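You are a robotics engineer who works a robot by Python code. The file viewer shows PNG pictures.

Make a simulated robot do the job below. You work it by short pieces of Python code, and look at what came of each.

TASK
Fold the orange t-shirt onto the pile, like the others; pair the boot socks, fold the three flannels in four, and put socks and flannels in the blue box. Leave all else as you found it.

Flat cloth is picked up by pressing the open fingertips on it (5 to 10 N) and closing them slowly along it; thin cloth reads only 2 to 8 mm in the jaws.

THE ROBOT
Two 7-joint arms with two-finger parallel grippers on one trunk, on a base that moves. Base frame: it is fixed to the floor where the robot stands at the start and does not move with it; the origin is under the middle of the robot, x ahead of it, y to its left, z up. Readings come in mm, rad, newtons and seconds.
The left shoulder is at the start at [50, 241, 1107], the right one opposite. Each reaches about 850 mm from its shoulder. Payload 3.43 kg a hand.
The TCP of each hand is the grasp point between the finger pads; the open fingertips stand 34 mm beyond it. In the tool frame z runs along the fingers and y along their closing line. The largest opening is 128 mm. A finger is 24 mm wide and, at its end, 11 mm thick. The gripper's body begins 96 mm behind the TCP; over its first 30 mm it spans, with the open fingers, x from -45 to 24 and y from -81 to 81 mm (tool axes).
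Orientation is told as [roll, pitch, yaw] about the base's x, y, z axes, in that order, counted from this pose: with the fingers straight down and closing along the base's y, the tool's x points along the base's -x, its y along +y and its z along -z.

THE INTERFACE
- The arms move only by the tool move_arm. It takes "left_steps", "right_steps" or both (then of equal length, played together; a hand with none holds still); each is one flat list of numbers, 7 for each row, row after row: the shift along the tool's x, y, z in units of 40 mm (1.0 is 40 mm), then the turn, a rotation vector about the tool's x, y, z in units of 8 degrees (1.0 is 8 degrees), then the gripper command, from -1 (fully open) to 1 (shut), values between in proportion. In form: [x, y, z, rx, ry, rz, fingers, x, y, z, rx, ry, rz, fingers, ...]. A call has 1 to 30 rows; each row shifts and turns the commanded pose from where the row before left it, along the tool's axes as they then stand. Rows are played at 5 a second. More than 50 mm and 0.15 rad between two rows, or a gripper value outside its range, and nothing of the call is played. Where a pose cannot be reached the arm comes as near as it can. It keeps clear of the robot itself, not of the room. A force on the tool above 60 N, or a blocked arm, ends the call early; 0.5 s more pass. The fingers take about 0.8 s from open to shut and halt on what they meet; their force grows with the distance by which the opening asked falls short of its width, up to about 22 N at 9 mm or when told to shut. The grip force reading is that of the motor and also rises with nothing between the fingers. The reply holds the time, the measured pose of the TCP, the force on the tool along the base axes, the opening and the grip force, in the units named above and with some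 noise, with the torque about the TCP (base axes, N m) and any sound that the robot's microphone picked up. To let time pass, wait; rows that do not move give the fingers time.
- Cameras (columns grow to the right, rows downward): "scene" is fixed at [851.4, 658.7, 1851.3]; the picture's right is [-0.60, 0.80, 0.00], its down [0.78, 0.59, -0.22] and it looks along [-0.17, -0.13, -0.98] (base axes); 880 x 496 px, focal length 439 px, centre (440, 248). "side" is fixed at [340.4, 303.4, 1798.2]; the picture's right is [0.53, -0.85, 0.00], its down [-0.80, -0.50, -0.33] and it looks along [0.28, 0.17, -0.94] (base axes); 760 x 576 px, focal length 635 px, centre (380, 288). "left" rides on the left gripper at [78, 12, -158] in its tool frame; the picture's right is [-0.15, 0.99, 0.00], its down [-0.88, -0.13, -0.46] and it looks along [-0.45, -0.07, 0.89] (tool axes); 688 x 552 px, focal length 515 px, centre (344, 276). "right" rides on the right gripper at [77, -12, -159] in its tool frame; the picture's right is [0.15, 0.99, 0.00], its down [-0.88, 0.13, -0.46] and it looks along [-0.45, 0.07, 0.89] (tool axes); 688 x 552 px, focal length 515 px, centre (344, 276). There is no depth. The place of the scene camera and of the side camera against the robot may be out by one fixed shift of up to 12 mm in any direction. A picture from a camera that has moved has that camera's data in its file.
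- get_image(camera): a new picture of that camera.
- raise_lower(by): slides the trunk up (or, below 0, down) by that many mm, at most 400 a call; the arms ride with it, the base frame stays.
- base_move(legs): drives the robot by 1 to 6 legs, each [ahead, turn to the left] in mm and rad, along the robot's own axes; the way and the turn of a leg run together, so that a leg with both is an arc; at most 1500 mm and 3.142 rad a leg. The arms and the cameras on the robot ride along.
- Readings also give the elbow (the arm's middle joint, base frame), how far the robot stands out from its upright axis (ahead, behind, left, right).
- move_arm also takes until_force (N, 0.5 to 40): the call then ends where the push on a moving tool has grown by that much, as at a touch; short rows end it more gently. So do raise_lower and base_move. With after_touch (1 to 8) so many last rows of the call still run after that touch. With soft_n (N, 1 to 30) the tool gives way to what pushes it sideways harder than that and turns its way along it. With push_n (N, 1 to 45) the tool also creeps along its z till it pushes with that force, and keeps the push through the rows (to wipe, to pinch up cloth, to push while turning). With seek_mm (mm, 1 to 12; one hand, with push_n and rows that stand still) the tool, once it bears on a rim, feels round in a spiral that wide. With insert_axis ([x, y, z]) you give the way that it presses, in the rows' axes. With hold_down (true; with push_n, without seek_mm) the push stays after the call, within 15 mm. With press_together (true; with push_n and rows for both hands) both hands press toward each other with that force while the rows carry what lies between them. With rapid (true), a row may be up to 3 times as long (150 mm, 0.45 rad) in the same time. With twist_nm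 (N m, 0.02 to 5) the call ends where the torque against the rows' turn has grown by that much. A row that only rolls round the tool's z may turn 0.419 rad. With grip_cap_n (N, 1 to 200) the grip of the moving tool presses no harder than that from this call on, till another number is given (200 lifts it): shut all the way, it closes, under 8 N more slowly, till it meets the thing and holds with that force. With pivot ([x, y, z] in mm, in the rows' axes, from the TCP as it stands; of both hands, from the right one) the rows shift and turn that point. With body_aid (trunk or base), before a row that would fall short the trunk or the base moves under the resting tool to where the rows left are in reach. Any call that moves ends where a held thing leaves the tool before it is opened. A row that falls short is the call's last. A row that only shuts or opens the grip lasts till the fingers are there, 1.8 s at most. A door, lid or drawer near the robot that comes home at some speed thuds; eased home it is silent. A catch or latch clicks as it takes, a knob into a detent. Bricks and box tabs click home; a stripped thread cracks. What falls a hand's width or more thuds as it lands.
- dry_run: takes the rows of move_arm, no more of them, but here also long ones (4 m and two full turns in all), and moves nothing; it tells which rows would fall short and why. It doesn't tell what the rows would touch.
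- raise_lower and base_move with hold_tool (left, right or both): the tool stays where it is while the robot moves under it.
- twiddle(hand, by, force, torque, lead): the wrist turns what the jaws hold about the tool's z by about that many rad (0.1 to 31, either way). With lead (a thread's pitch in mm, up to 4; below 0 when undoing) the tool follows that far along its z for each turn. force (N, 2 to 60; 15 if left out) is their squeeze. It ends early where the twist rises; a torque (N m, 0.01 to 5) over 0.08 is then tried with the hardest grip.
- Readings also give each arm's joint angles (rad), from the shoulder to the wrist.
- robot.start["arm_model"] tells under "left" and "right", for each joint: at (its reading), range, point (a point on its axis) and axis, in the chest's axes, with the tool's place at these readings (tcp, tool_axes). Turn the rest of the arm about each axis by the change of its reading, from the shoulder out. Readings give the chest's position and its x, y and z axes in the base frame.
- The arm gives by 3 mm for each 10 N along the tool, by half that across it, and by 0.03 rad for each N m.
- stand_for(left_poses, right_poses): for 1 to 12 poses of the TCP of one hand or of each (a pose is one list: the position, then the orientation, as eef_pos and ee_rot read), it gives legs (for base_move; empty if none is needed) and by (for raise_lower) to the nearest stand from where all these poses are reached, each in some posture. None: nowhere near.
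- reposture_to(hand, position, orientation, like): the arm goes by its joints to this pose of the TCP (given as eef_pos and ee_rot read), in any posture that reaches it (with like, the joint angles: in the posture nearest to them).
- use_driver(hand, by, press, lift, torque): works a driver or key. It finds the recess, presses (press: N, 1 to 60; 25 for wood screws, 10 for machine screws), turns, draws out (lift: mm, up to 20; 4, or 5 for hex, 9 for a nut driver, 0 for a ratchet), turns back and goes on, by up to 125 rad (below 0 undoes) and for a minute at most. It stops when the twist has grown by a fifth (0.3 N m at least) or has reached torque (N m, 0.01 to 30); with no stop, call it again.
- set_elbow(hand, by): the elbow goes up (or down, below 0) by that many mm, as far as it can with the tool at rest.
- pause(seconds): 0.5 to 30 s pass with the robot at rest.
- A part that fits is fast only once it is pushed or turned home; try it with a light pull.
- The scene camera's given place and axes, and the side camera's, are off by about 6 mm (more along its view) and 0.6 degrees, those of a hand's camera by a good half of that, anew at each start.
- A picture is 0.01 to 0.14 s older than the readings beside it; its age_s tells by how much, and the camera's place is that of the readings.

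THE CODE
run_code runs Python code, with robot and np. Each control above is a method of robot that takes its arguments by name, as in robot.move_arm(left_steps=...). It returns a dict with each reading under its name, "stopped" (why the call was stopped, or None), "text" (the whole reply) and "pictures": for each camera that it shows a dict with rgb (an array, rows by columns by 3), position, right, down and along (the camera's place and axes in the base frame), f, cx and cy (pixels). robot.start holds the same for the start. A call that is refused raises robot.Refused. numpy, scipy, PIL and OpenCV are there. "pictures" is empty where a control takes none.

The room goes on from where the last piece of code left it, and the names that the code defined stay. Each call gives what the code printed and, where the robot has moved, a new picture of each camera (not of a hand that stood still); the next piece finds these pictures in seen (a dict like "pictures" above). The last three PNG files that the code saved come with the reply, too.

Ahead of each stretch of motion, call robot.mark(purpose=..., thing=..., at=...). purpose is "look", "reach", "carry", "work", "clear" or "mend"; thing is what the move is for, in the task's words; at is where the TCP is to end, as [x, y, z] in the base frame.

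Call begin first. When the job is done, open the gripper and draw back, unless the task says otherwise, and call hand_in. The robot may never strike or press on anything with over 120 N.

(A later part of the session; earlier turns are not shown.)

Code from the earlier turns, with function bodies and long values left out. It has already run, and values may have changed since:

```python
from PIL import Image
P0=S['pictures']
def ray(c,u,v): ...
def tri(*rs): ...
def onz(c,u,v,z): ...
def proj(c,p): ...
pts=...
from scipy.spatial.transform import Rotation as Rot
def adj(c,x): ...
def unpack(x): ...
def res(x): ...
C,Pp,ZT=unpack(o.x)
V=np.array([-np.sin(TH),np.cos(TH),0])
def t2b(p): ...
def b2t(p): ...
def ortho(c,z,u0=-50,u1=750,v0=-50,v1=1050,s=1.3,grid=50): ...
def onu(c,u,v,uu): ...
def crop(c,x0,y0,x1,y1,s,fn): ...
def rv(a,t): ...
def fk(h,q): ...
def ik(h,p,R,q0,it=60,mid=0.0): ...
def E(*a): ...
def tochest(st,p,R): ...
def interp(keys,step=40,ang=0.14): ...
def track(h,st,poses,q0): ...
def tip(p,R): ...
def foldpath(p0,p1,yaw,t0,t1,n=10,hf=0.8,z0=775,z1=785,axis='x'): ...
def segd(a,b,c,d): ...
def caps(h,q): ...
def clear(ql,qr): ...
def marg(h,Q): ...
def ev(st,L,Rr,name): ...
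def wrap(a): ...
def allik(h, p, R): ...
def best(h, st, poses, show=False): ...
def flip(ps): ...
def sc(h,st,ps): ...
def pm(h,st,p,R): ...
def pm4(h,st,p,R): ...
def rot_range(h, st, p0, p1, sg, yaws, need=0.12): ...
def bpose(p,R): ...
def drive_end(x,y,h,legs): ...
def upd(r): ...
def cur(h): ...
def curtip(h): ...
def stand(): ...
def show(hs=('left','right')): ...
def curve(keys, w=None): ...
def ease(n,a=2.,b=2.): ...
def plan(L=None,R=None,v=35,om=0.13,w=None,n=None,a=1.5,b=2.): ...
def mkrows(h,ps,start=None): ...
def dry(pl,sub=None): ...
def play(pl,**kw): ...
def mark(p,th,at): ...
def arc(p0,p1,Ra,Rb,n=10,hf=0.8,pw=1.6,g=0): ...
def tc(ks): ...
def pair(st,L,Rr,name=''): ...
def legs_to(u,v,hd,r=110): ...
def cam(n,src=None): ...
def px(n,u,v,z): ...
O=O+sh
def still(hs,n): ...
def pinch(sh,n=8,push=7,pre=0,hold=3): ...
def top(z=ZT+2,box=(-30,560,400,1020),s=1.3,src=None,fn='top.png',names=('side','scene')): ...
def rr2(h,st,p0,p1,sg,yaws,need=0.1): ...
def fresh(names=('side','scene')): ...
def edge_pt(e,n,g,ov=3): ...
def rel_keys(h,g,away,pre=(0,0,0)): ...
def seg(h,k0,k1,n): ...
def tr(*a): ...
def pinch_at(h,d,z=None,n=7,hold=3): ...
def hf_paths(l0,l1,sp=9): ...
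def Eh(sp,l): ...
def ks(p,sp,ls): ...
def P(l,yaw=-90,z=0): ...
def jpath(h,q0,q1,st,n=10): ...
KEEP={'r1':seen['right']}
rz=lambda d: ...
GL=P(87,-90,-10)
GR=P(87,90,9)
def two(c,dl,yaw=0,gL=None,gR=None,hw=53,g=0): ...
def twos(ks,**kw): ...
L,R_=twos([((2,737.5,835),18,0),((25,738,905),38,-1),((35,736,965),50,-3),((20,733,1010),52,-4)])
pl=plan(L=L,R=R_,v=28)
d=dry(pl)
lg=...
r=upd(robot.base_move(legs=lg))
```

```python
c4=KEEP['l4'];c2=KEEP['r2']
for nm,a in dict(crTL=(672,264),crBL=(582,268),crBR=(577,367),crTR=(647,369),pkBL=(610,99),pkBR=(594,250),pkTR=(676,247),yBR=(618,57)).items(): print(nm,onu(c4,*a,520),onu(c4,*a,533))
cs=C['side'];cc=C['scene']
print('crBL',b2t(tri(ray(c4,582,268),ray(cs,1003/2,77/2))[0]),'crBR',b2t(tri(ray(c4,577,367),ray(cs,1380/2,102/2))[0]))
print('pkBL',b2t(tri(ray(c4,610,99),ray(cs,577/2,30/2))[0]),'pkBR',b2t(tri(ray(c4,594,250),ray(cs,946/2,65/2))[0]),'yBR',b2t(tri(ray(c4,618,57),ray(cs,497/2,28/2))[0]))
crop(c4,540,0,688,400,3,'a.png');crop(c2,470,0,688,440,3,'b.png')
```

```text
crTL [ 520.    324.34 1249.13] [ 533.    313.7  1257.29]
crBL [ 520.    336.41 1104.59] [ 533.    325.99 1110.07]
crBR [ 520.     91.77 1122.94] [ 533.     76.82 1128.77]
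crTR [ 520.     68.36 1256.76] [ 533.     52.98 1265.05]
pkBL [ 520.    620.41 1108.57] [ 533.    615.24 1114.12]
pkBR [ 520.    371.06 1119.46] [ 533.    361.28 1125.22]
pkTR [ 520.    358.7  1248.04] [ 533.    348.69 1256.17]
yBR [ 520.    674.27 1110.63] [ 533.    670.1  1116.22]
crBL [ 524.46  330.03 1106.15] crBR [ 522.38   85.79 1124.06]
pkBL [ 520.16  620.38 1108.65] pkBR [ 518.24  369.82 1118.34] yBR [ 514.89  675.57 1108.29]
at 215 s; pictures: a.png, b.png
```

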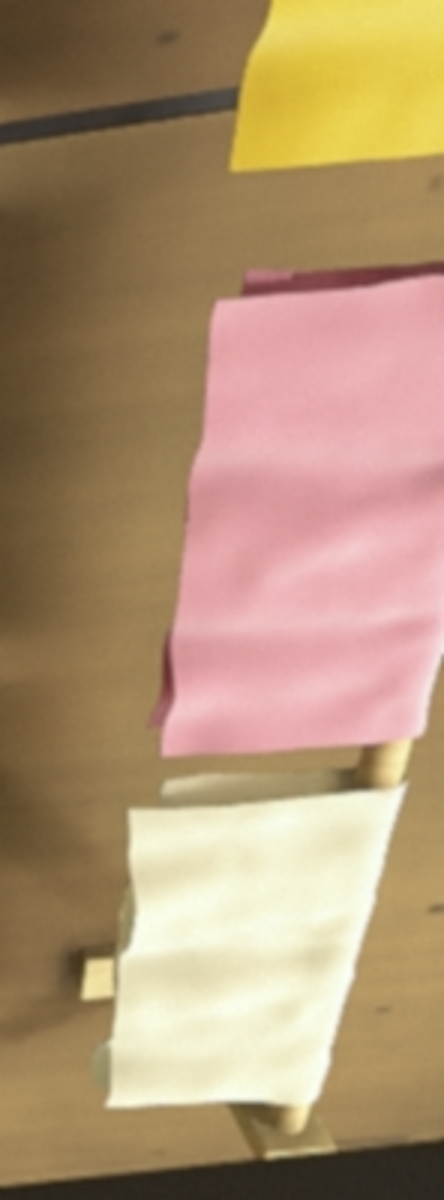

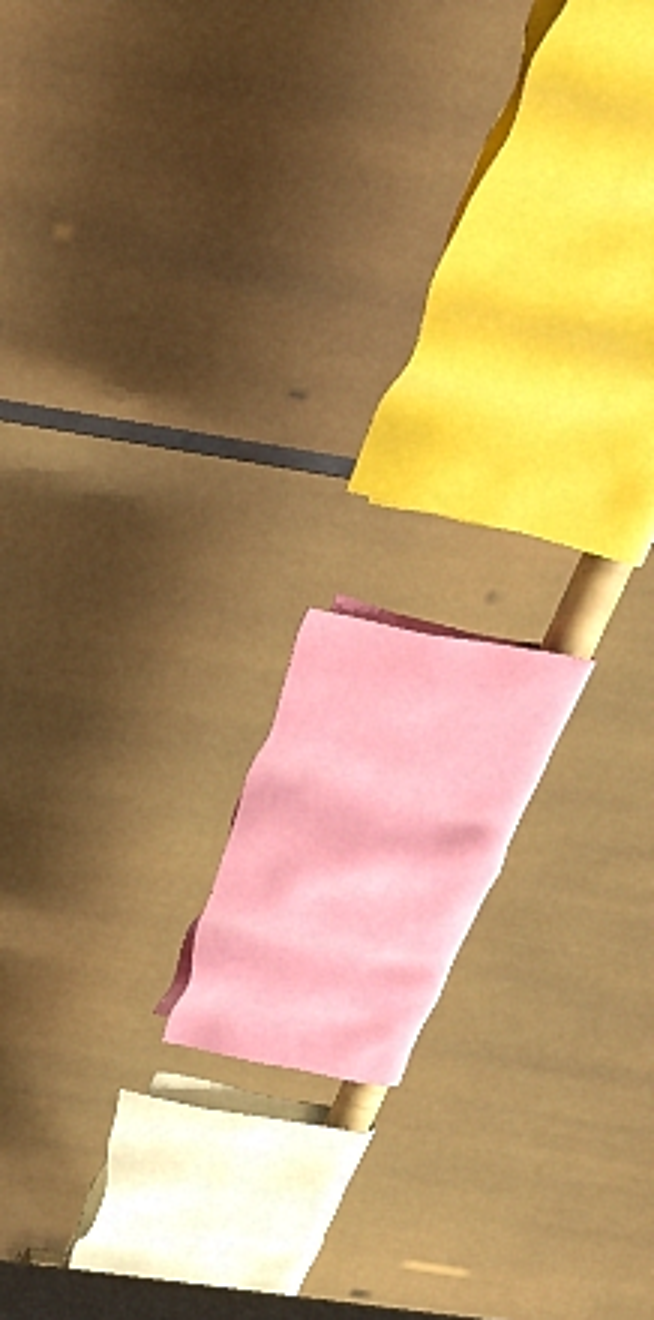

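```python
L,R_=twos([((450,220,1010),32,5),((545,197,995),12,4),((622,195,980),6,4)])
pl=plan(L=L,R=R_,v=26);d=dry(pl)
if 'fall short' not in d['text']:
    mark('carry','orange t-shirt',tip(*R_[-1][:2])[0]);play(pl);show()
```

```text
dry 14 rows: every row is in reach
["left joints allow a turn about the tool's z of: [3.665, -2.618]", "right joints allow a turn about the tool's z of: [2.793, -4.014]"]
miss {'left': [-0.6, 0.3, -0.0], 'right': [-1.3, -0.3, -0.2]}
t 221.2 stopped None stand [-192.78  258.56    2.05 1104.7 ]
  left tip [617.75 248.13 979.99] z [ 0.98 -0.1  -0.16] x [ 0.1   0.99 -0.02] F [ 5.3   1.57 -1.5 ] gap 9.0 gf 18.5 q [ 1.35  0.03 -1.46  0.97 -0.06 -0.8  -0.07]
  right tip [624.36 141.88 979.76] z [ 0.96  0.23 -0.15] x [ 0.23 -0.97 -0.02] F [ 2.38  4.08 -1.1 ] gap 8.4 gf 22.5 q [ 1.05  0.44 -0.95  1.29  0.09 -0.57 -0.65]
at 221 s; pictures: scene, right, left, side
```

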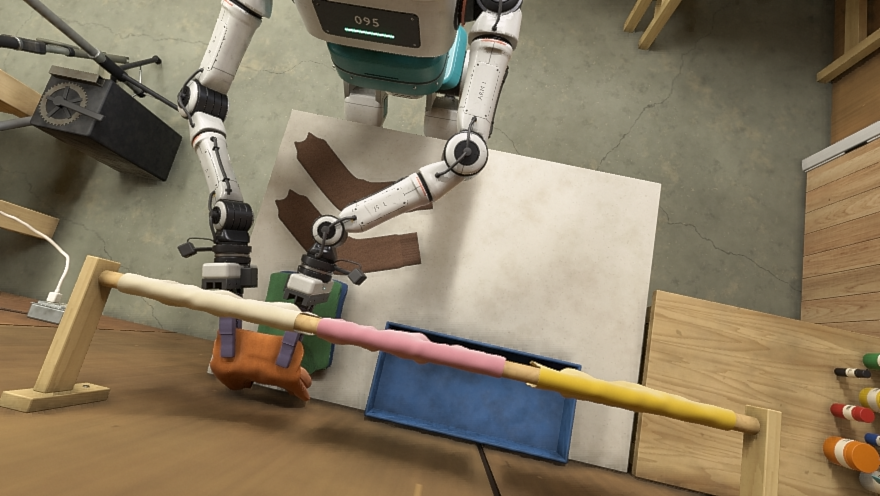

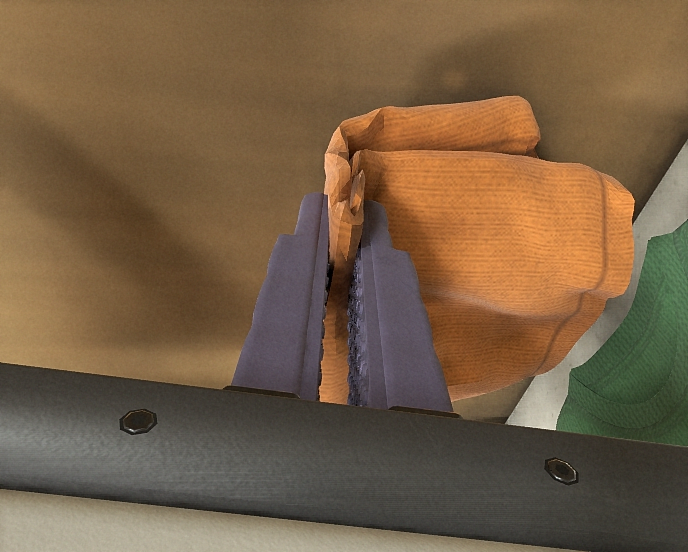

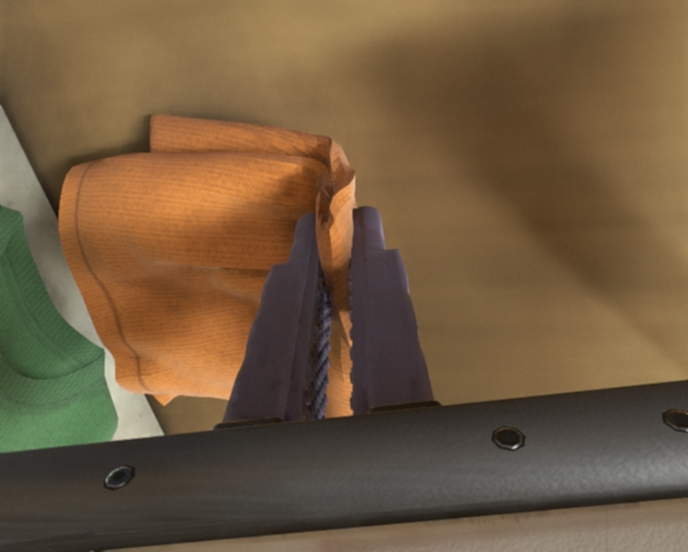

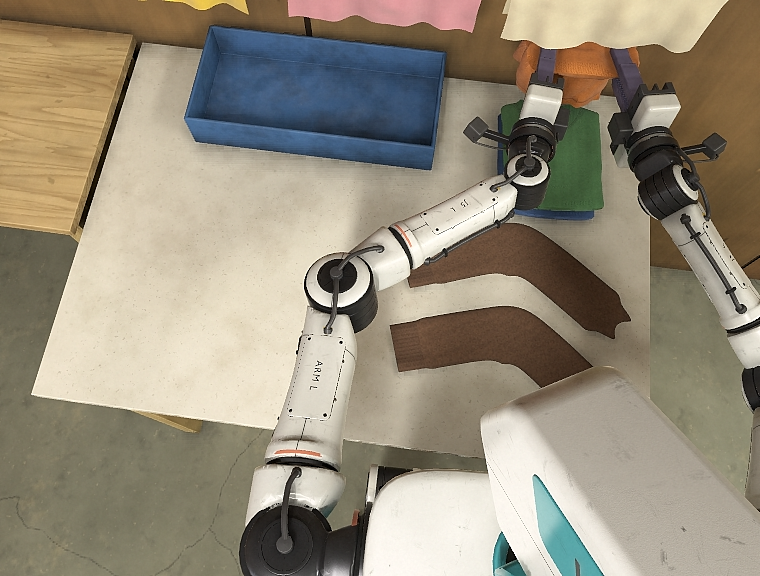

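```python
L,R_=twos([((644,197,962),6,4),((625,195.5,932),8,4),((572,192,880),14,4),((522,188.5,848),19,4),((484,186,832),22,4)])
pl=plan(L=L,R=R_,v=20);d=dry(pl)
if 'fall short' not in d['text']:
    mark('carry','orange t-shirt',tip(*R_[-1][:2])[0]);play(pl);show();top(z=835,box=(380,720,30,340),s=2.4,src=fresh())
```

```text
dry 15 rows: every row is in reach
["left joints allow a turn about the tool's z of: [3.84, -3.142]", "right joints allow a turn about the tool's z of: [2.967, -3.84]"]
miss {'left': [-0.6, 1.9, 0.3], 'right': [-0.1, -0.2, 0.6]}
t 225.4 stopped None stand [-192.78  258.56    2.05 1105.4 ]
  left tip [479.7  240.81 832.28] z [ 0.9  -0.11 -0.41] x [ 0.1   0.99 -0.06] F [4.32 0.59 0.  ] gap 9.0 gf 18.2 q [ 1.14  0.19 -1.53  1.48  0.01 -1.13 -0.04]
  right tip [487.62 132.97 832.56] z [ 0.88  0.22 -0.42] x [ 0.21 -0.98 -0.06] F [3.19 3.94 0.8 ] gap 8.4 gf 22.3 q [ 0.74  0.65 -0.98  1.75  0.1  -0.84 -0.54]
at 226 s; pictures: scene, right, left, side, top.png
```

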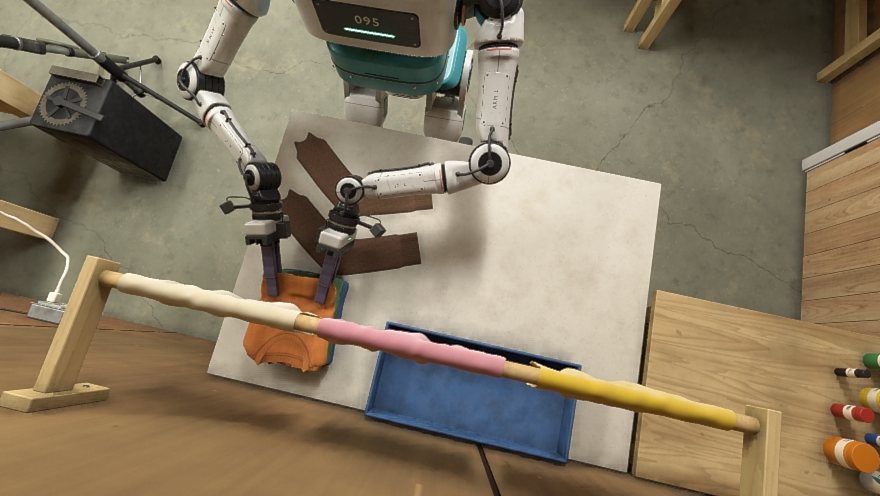

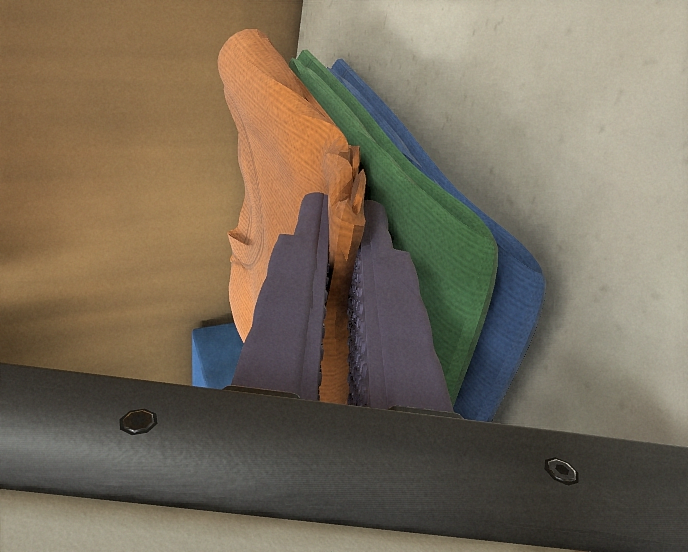

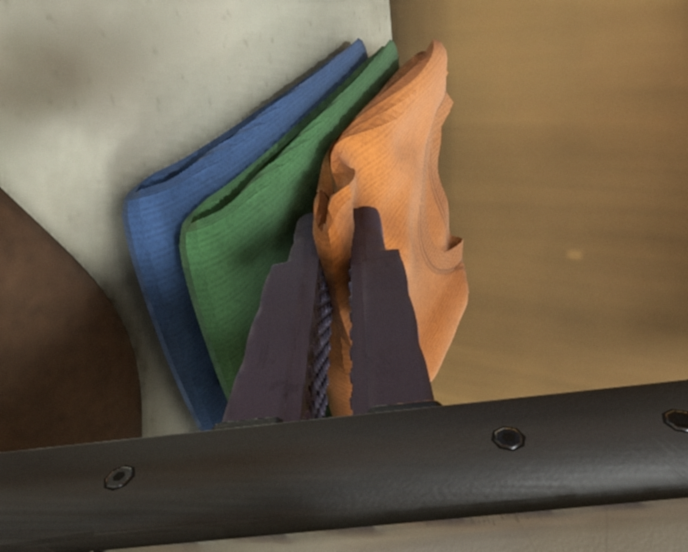

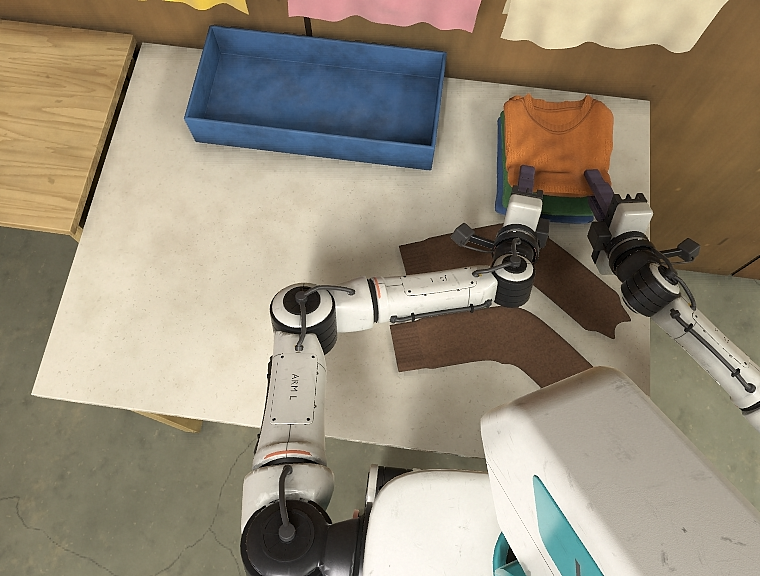

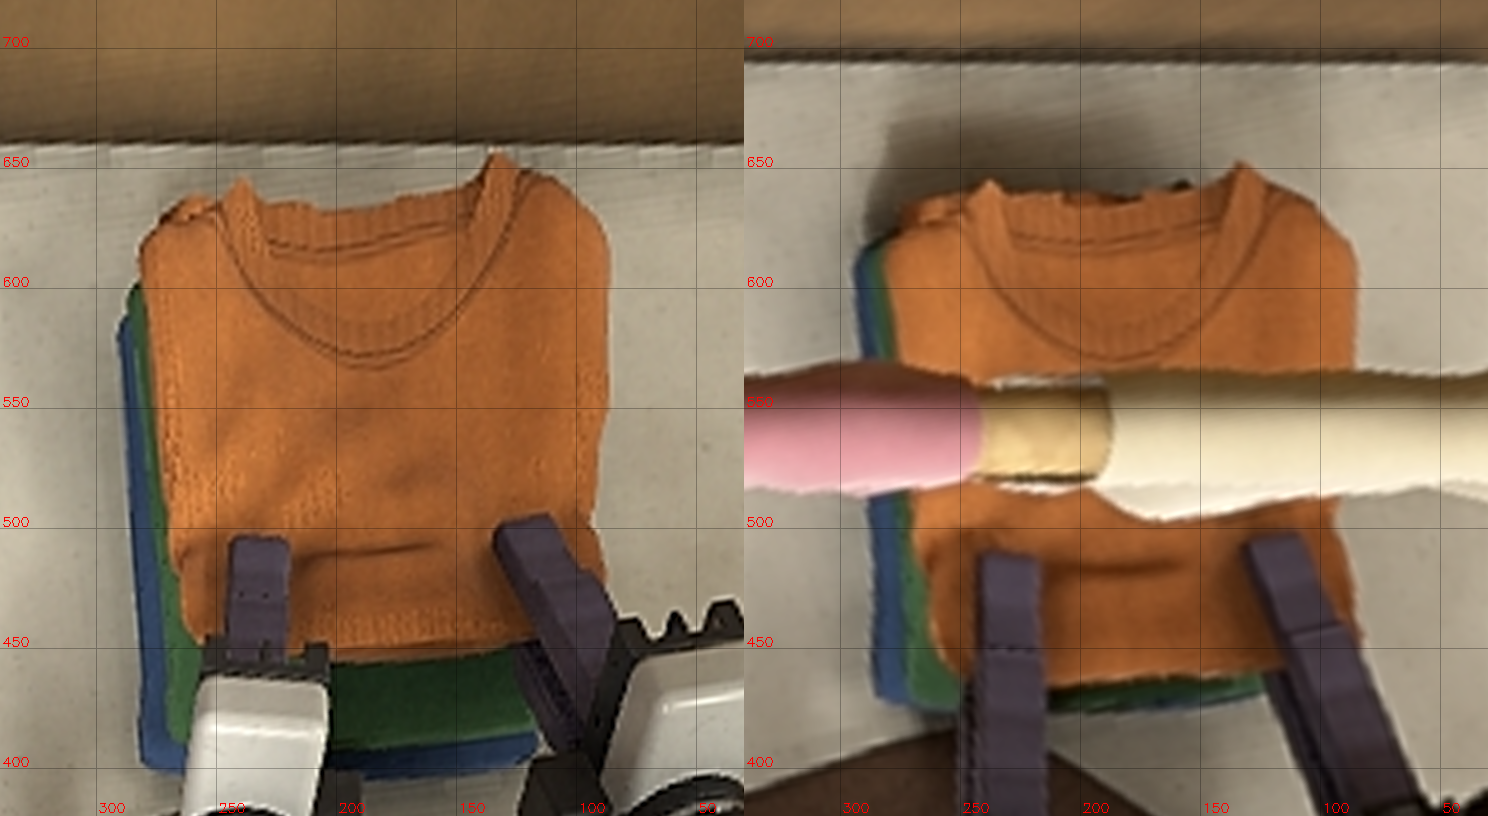

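```python
upv=np.array([np.sin(np.radians(25)),0,np.cos(np.radians(25))])
c0=np.array([483,191,831.]);c1=c0+upv*9
Ls,Rs=[],[]
for c,dl,g,hw in[(c0,22,0,53),(c1,22,28,53),(c1,22,28,53),(c1+[-72,-6,-1],22,28,65),(c1+[-105,-6,30],26,34,75)]:
    a,b=two(c,dl,6.5,hw=hw,g=g);Ls.append(a);Rs.append(b)
pl=plan(L=Ls,R=Rs,w=[2,2,2,7,2],n=15,a=1,b=1);d=dry(pl)
if 'fall short' not in d['text']:
    mark('clear','orange t-shirt',tip(*Rs[-1][:2])[0]);play(pl);show();top(z=835,box=(380,720,30,340),s=2.4,src=fresh())
```

```text
dry 15 rows: every row is in reach
["left joints allow a turn about the tool's z of: [4.014, -2.793]", "right joints allow a turn about the tool's z of: [3.142, -3.665]"]
miss {'left': [0.7, -0.7, 1.0], 'right': [0.1, 0.4, 0.1]}
t 229.3 stopped None stand [-192.78  258.56    2.05 1105.5 ]
  left tip [374.04 258.83 870.12] z [ 0.88 -0.07 -0.48] x [ 0.04  1.   -0.08] F [ 5.27  0.27 -0.5 ] gap 33.9 gf 0.1 q [ 1.12  0.28 -1.48  1.93  0.09 -1.55 -0.05]
  right tip [390.38 110.91 869.21] z [ 0.84  0.25 -0.48] x [ 0.25 -0.97 -0.07] F [ 3.46  1.85 -0.2 ] gap 33.7 gf 0.2 q [ 0.68  0.91 -0.93  2.18  0.26 -1.03 -0.53]
at 229 s; pictures: scene, right, left, side, top.png
```

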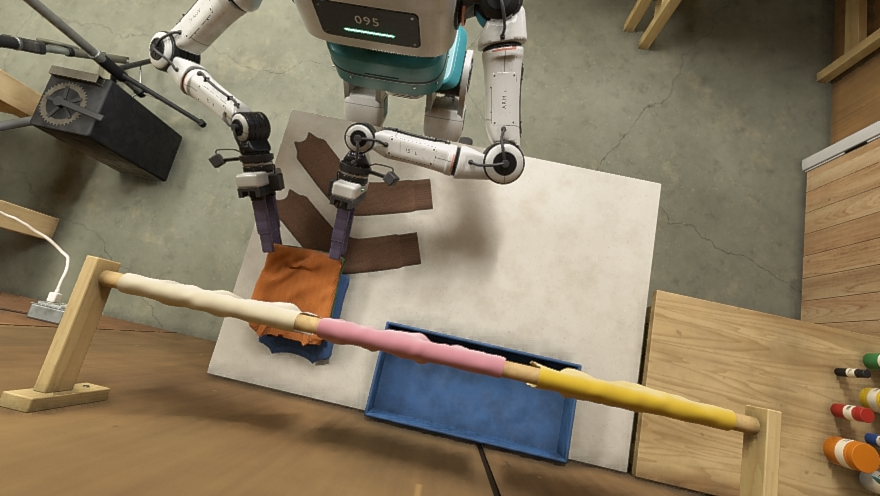

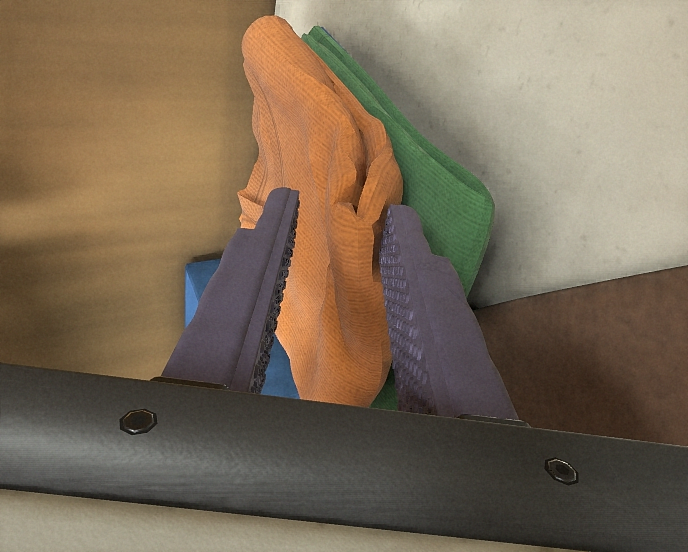

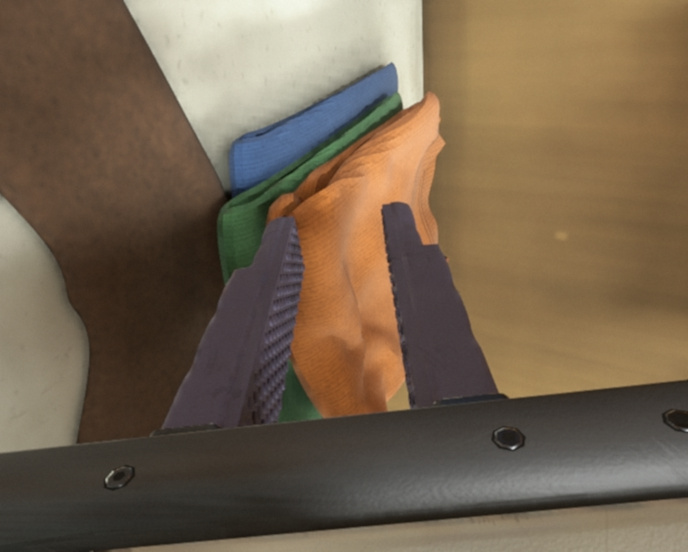

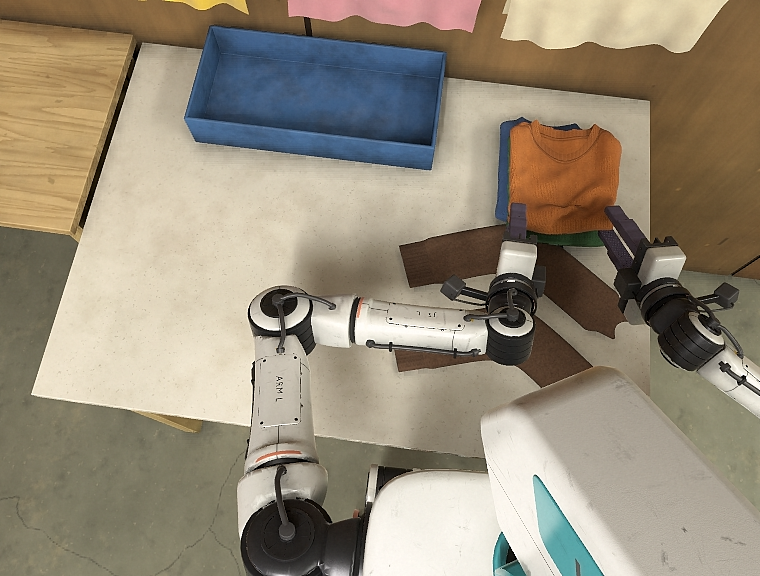

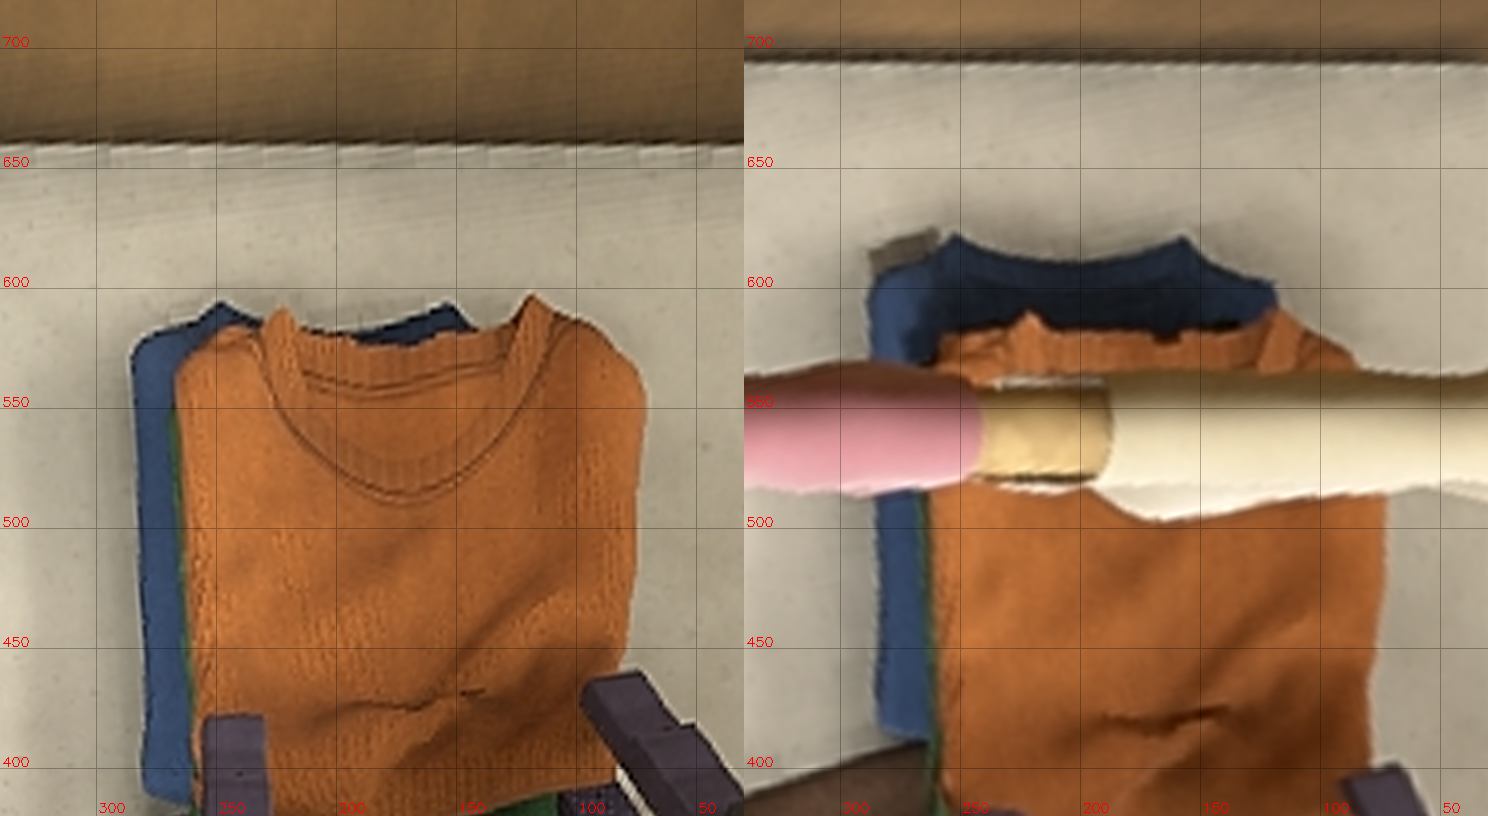

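```python
def orth(c,z,box,s): return ortho(c,z,*box,s=s)
bx=(320,700,30,340)
Image.fromarray(np.vstack([np.hstack([orth(dict(cam(n),rgb=P0[n]['rgb']),795,bx,2) for n in('side','scene')]),np.hstack([orth(cam(n),795,bx,2) for n in('side','scene')])])).save('top.png')
crop(seen['side'],480,100,660,270,6,'a.png');crop(seen['scene'],230,220,380,380,6,'b.png')
```

```text
at 229 s; pictures: top.png, a.png, b.png
```

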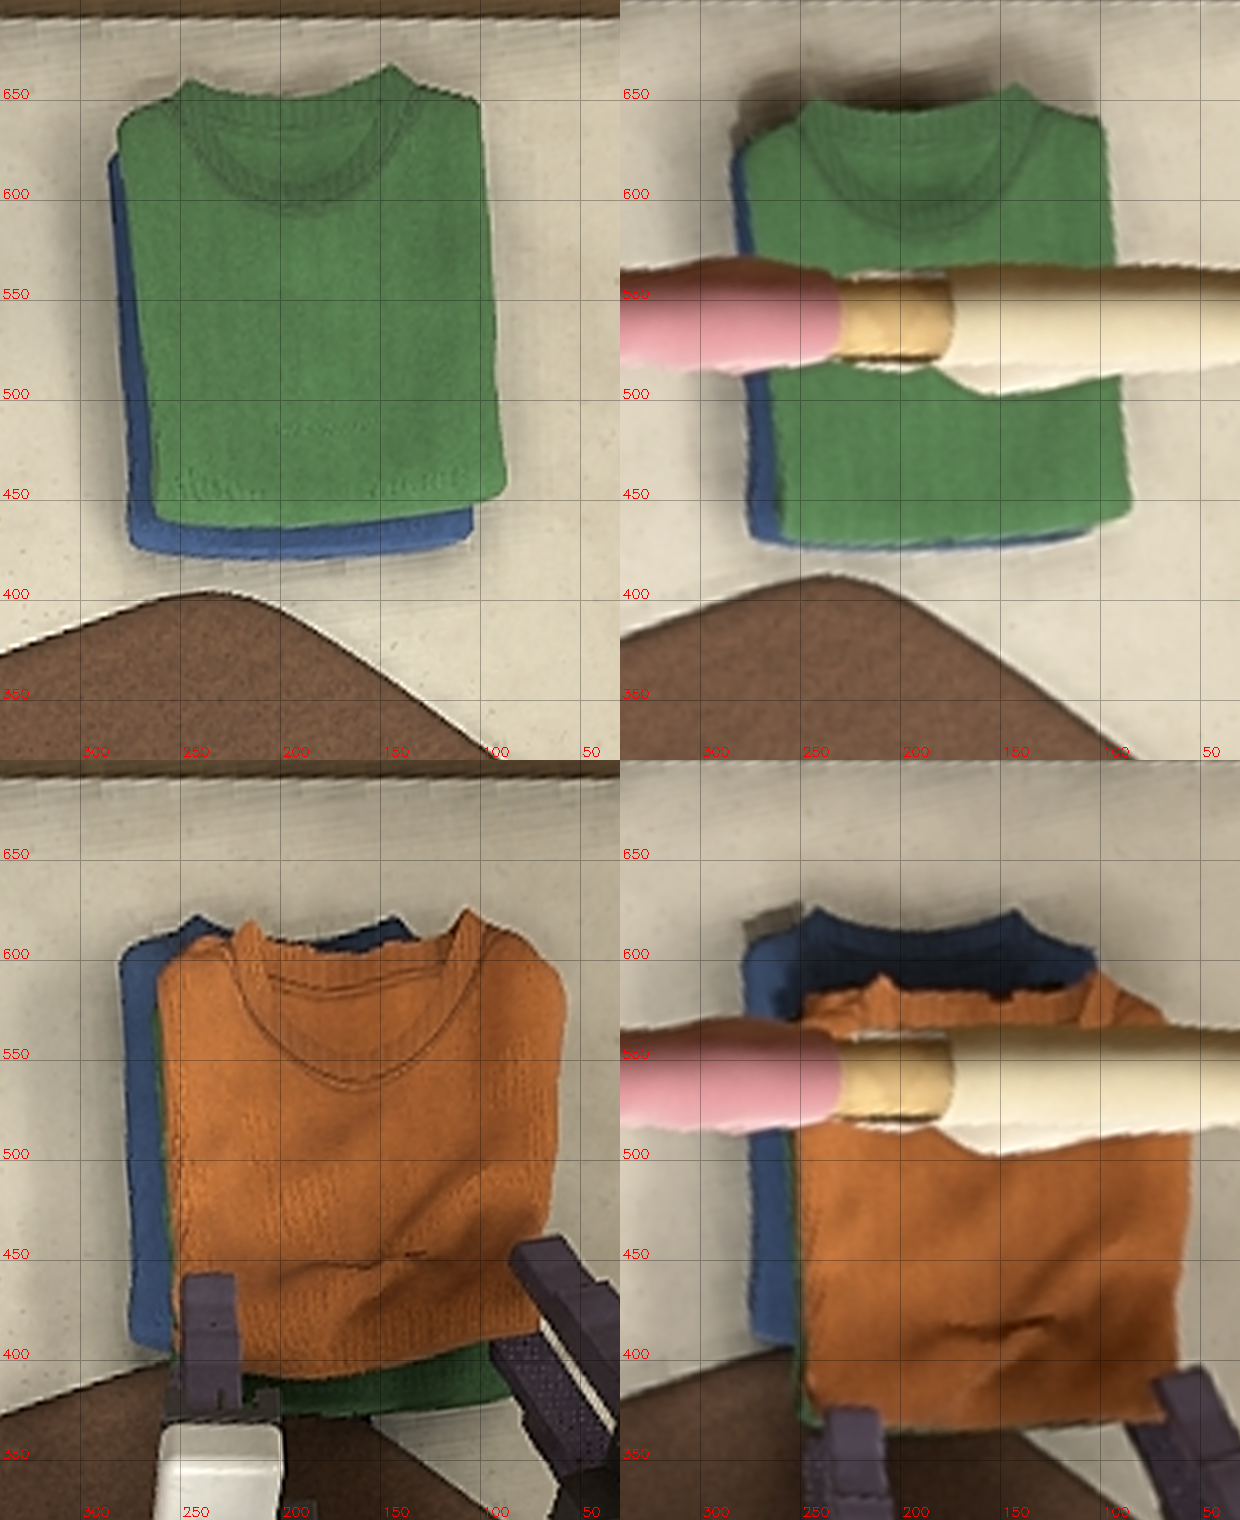

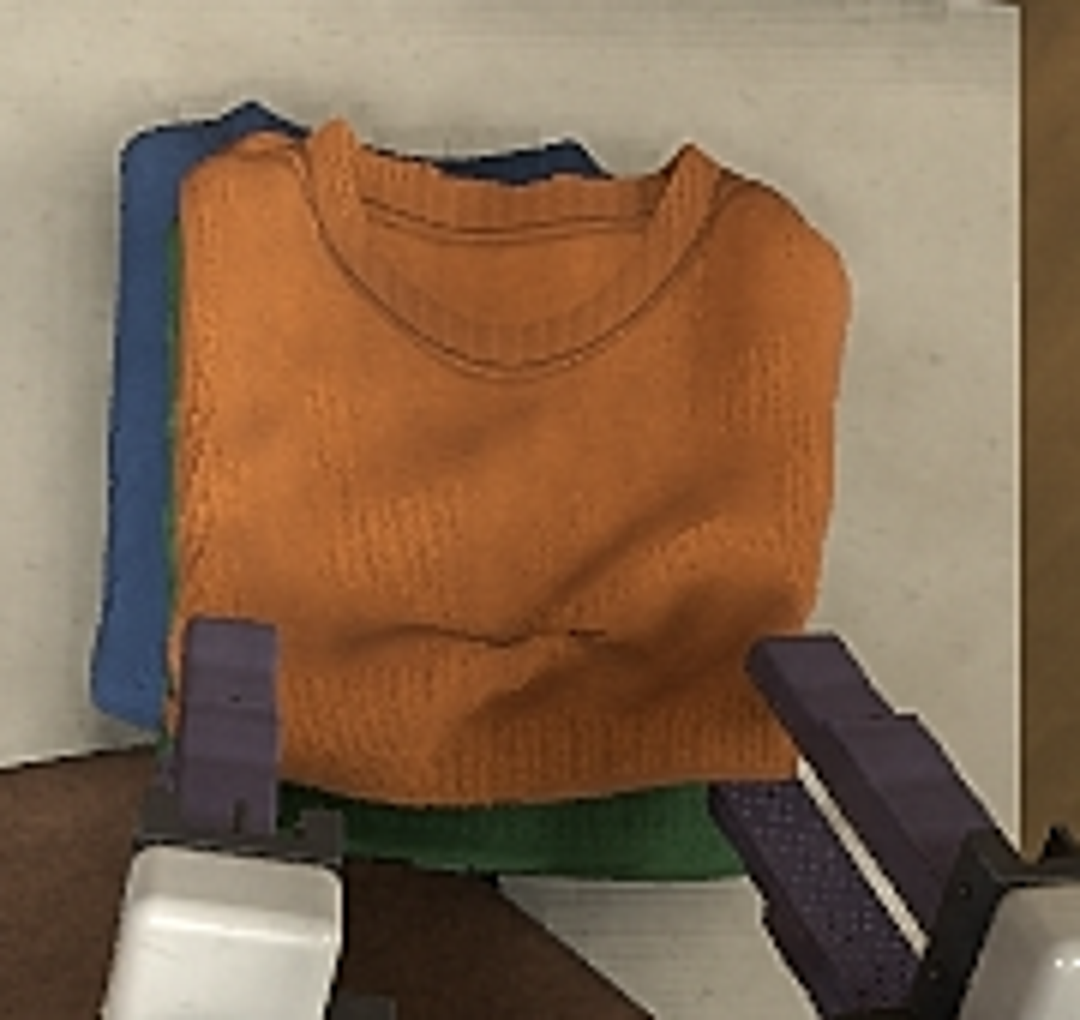

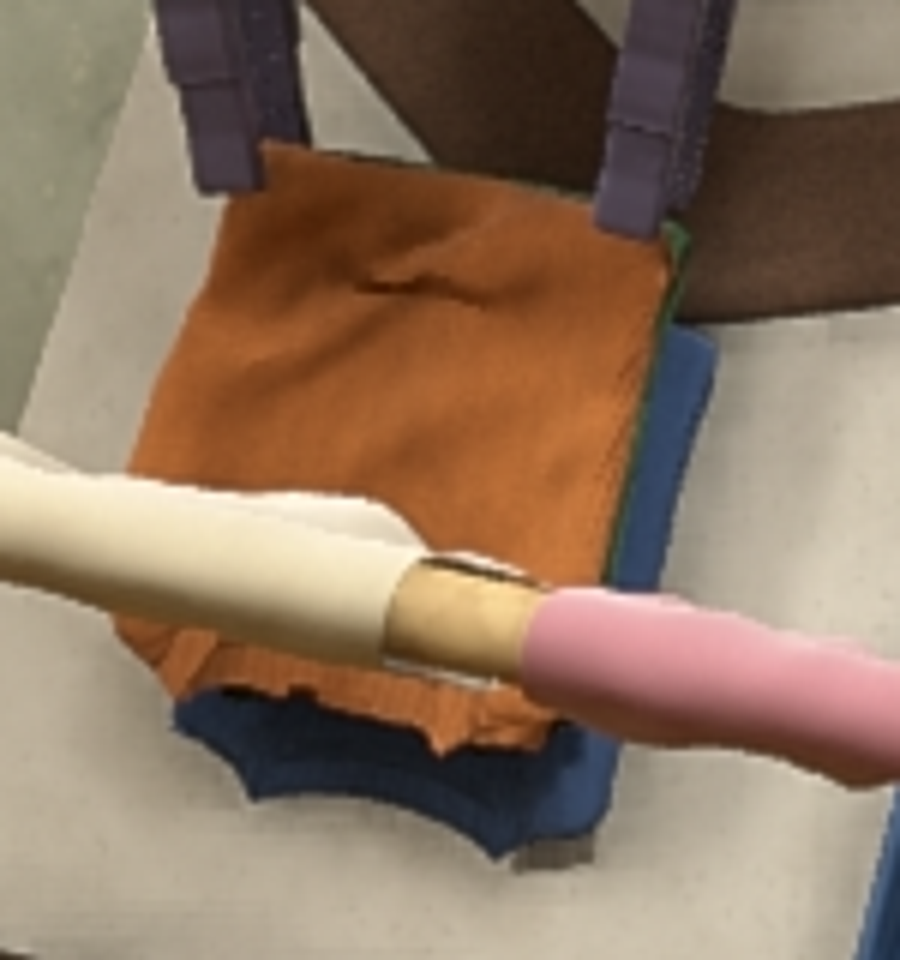

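```python
RLq=two((0,0,0),25,4)[0][1];RRq=two((0,0,0),25,4)[1][1]
def lowtip(p,R,g):   # centre of the tips for a given place of the lower pad's front edge
    y=R[:,1]*np.sign(R[2,1]);return (np.array(p,float)+y*g/2,R,g)
pL,RL=curtip('left');pR,RR=curtip('right')
L=[(pL+[-28,0,2],RL,44),lowtip((338,240,835),RLq,70),lowtip((346,234,804),RLq,80)]
R_=[(pR+[-34,-6,0],RR,44),lowtip((343,112,835),RRq,70),lowtip((353,119,804),RRq,80)]
pl=plan(L=L,R=R_,w=[1.2,1,1],v=18);d=dry(pl)
if 'fall short' not in d['text']:
    mark('mend','pile',tip(*R_[-1][:2])[0]);play(pl);show()
```

```text
dry 9 rows: every row is in reach
["left joints allow a turn about the tool's z of: [3.491, -2.793]", "right joints allow a turn about the tool's z of: [2.967, -3.665]"]
miss {'left': [-0.2, -0.2, -0.5], 'right': [0.2, -0.2, -0.0]}
t 231.5 stopped None stand [-192.78  258.56    2.05 1104.8 ]
  left tip [364.54 234.76 838.84] z [ 0.88 -0.12 -0.47] x [ 0.09  0.99 -0.07] F [ 5.37  0.99 -0.4 ] gap 79.0 gf 0.1 q [ 1.08  0.25 -1.55  1.89  0.01 -1.49 -0.01]
  right tip [371.86 120.42 839.29] z [ 0.86  0.22 -0.47] x [ 0.21 -0.97 -0.07] F [ 0.68  2.   -1.2 ] gap 79.0 gf 0.0 q [ 0.58  0.86 -0.96  2.2   0.07 -1.06 -0.44]
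at 232 s; pictures: scene, right, left, side
```

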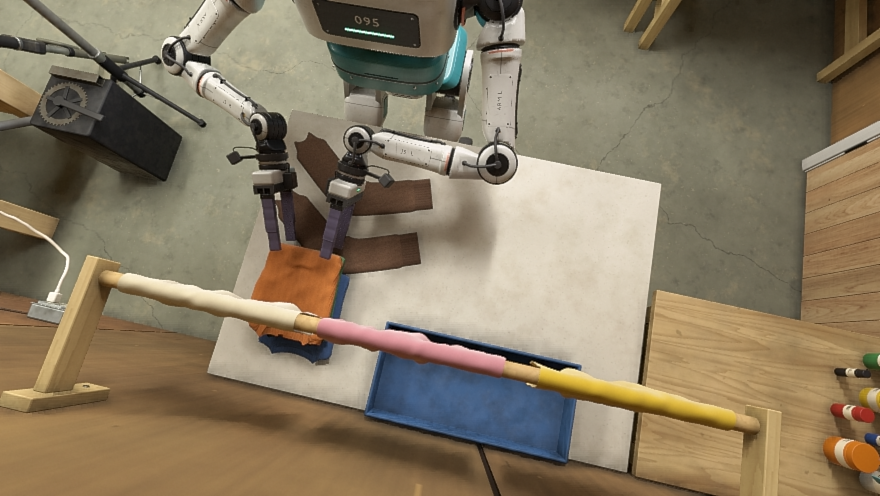

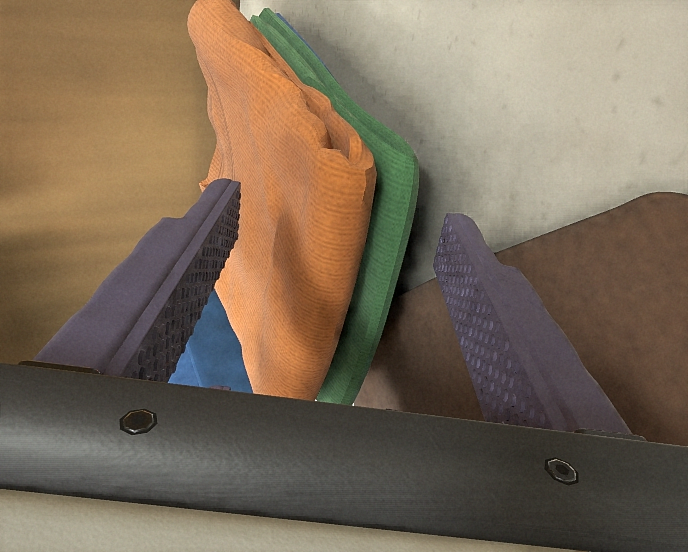

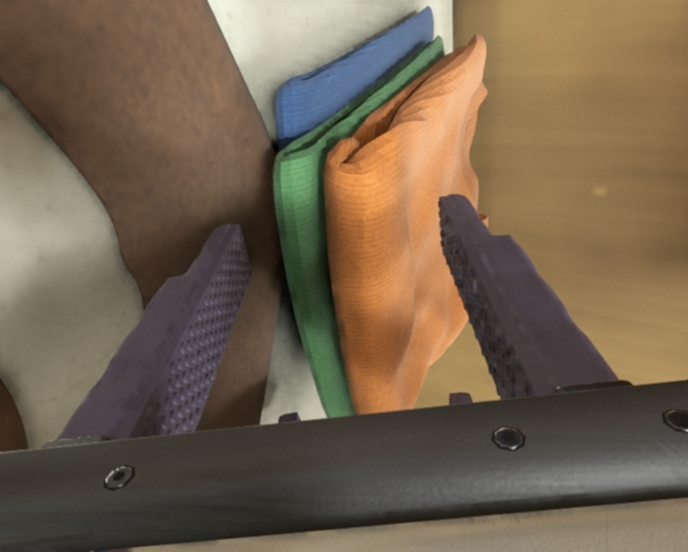

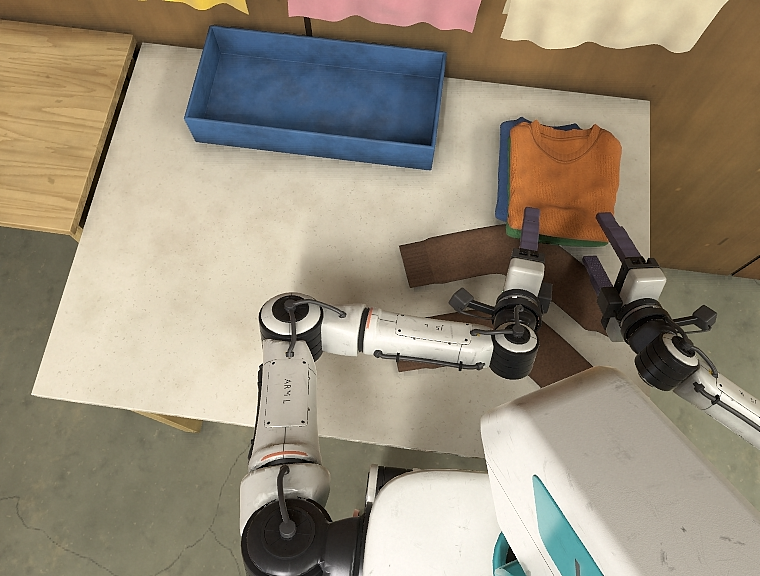

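```python
def onv(c,u,v,vv):
    o,d=ray(c,u,v);return b2t(o+d*(vv-(o-O)@V)/(d@V))
print([onv(seen['left'],*a,252) for a in[(275,160),(284,165),(325,165)]],[onv(seen['right'],*a,88) for a in[(418,165),(410,165),(374,160)]])
print(tr(('left',281,156),('side',506,230)),tr(('right',414,156),('side',607,244)))
```

```text
[array([390.18, 252.  , 792.22]), array([385.63, 252.  , 800.11]), array([388.89, 252.  , 819.36])] [array([363.91,  88.  , 819.  ]), array([364.3 ,  88.  , 822.34]), array([369.39,  88.  , 834.97])]
(array([387.17, 255.16, 798.18]), [0.3, 0.3]) (array([373.7 ,  87.92, 816.36]), [2.2, 2.2])
at 232 s; pictures: none, as the robot has not moved
```

```python
crop(seen['left'],240,60,460,260,4,'a.png');crop(seen['right'],300,80,480,260,4,'b.png')
a=Image.fromarray(seen['side']['rgb'][190:260,485:630]).resize((1160,560),Image.BICUBIC);b=Image.fromarray(seen['scene']['rgb'][235:295,250:360]).resize((1100,600),Image.BICUBIC)
im=Image.new('RGB',(1160,1160));im.paste(a,(0,0));im.paste(b,(0,560));im.save('c.png')
for n in('left','right'): print(n,b2t(seen[n]['position']))
```

```text
left [208.88 334.22 932.7 ]
right [228.7    3.82 933.8 ]
at 232 s; pictures: a.png, b.png, c.png
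```

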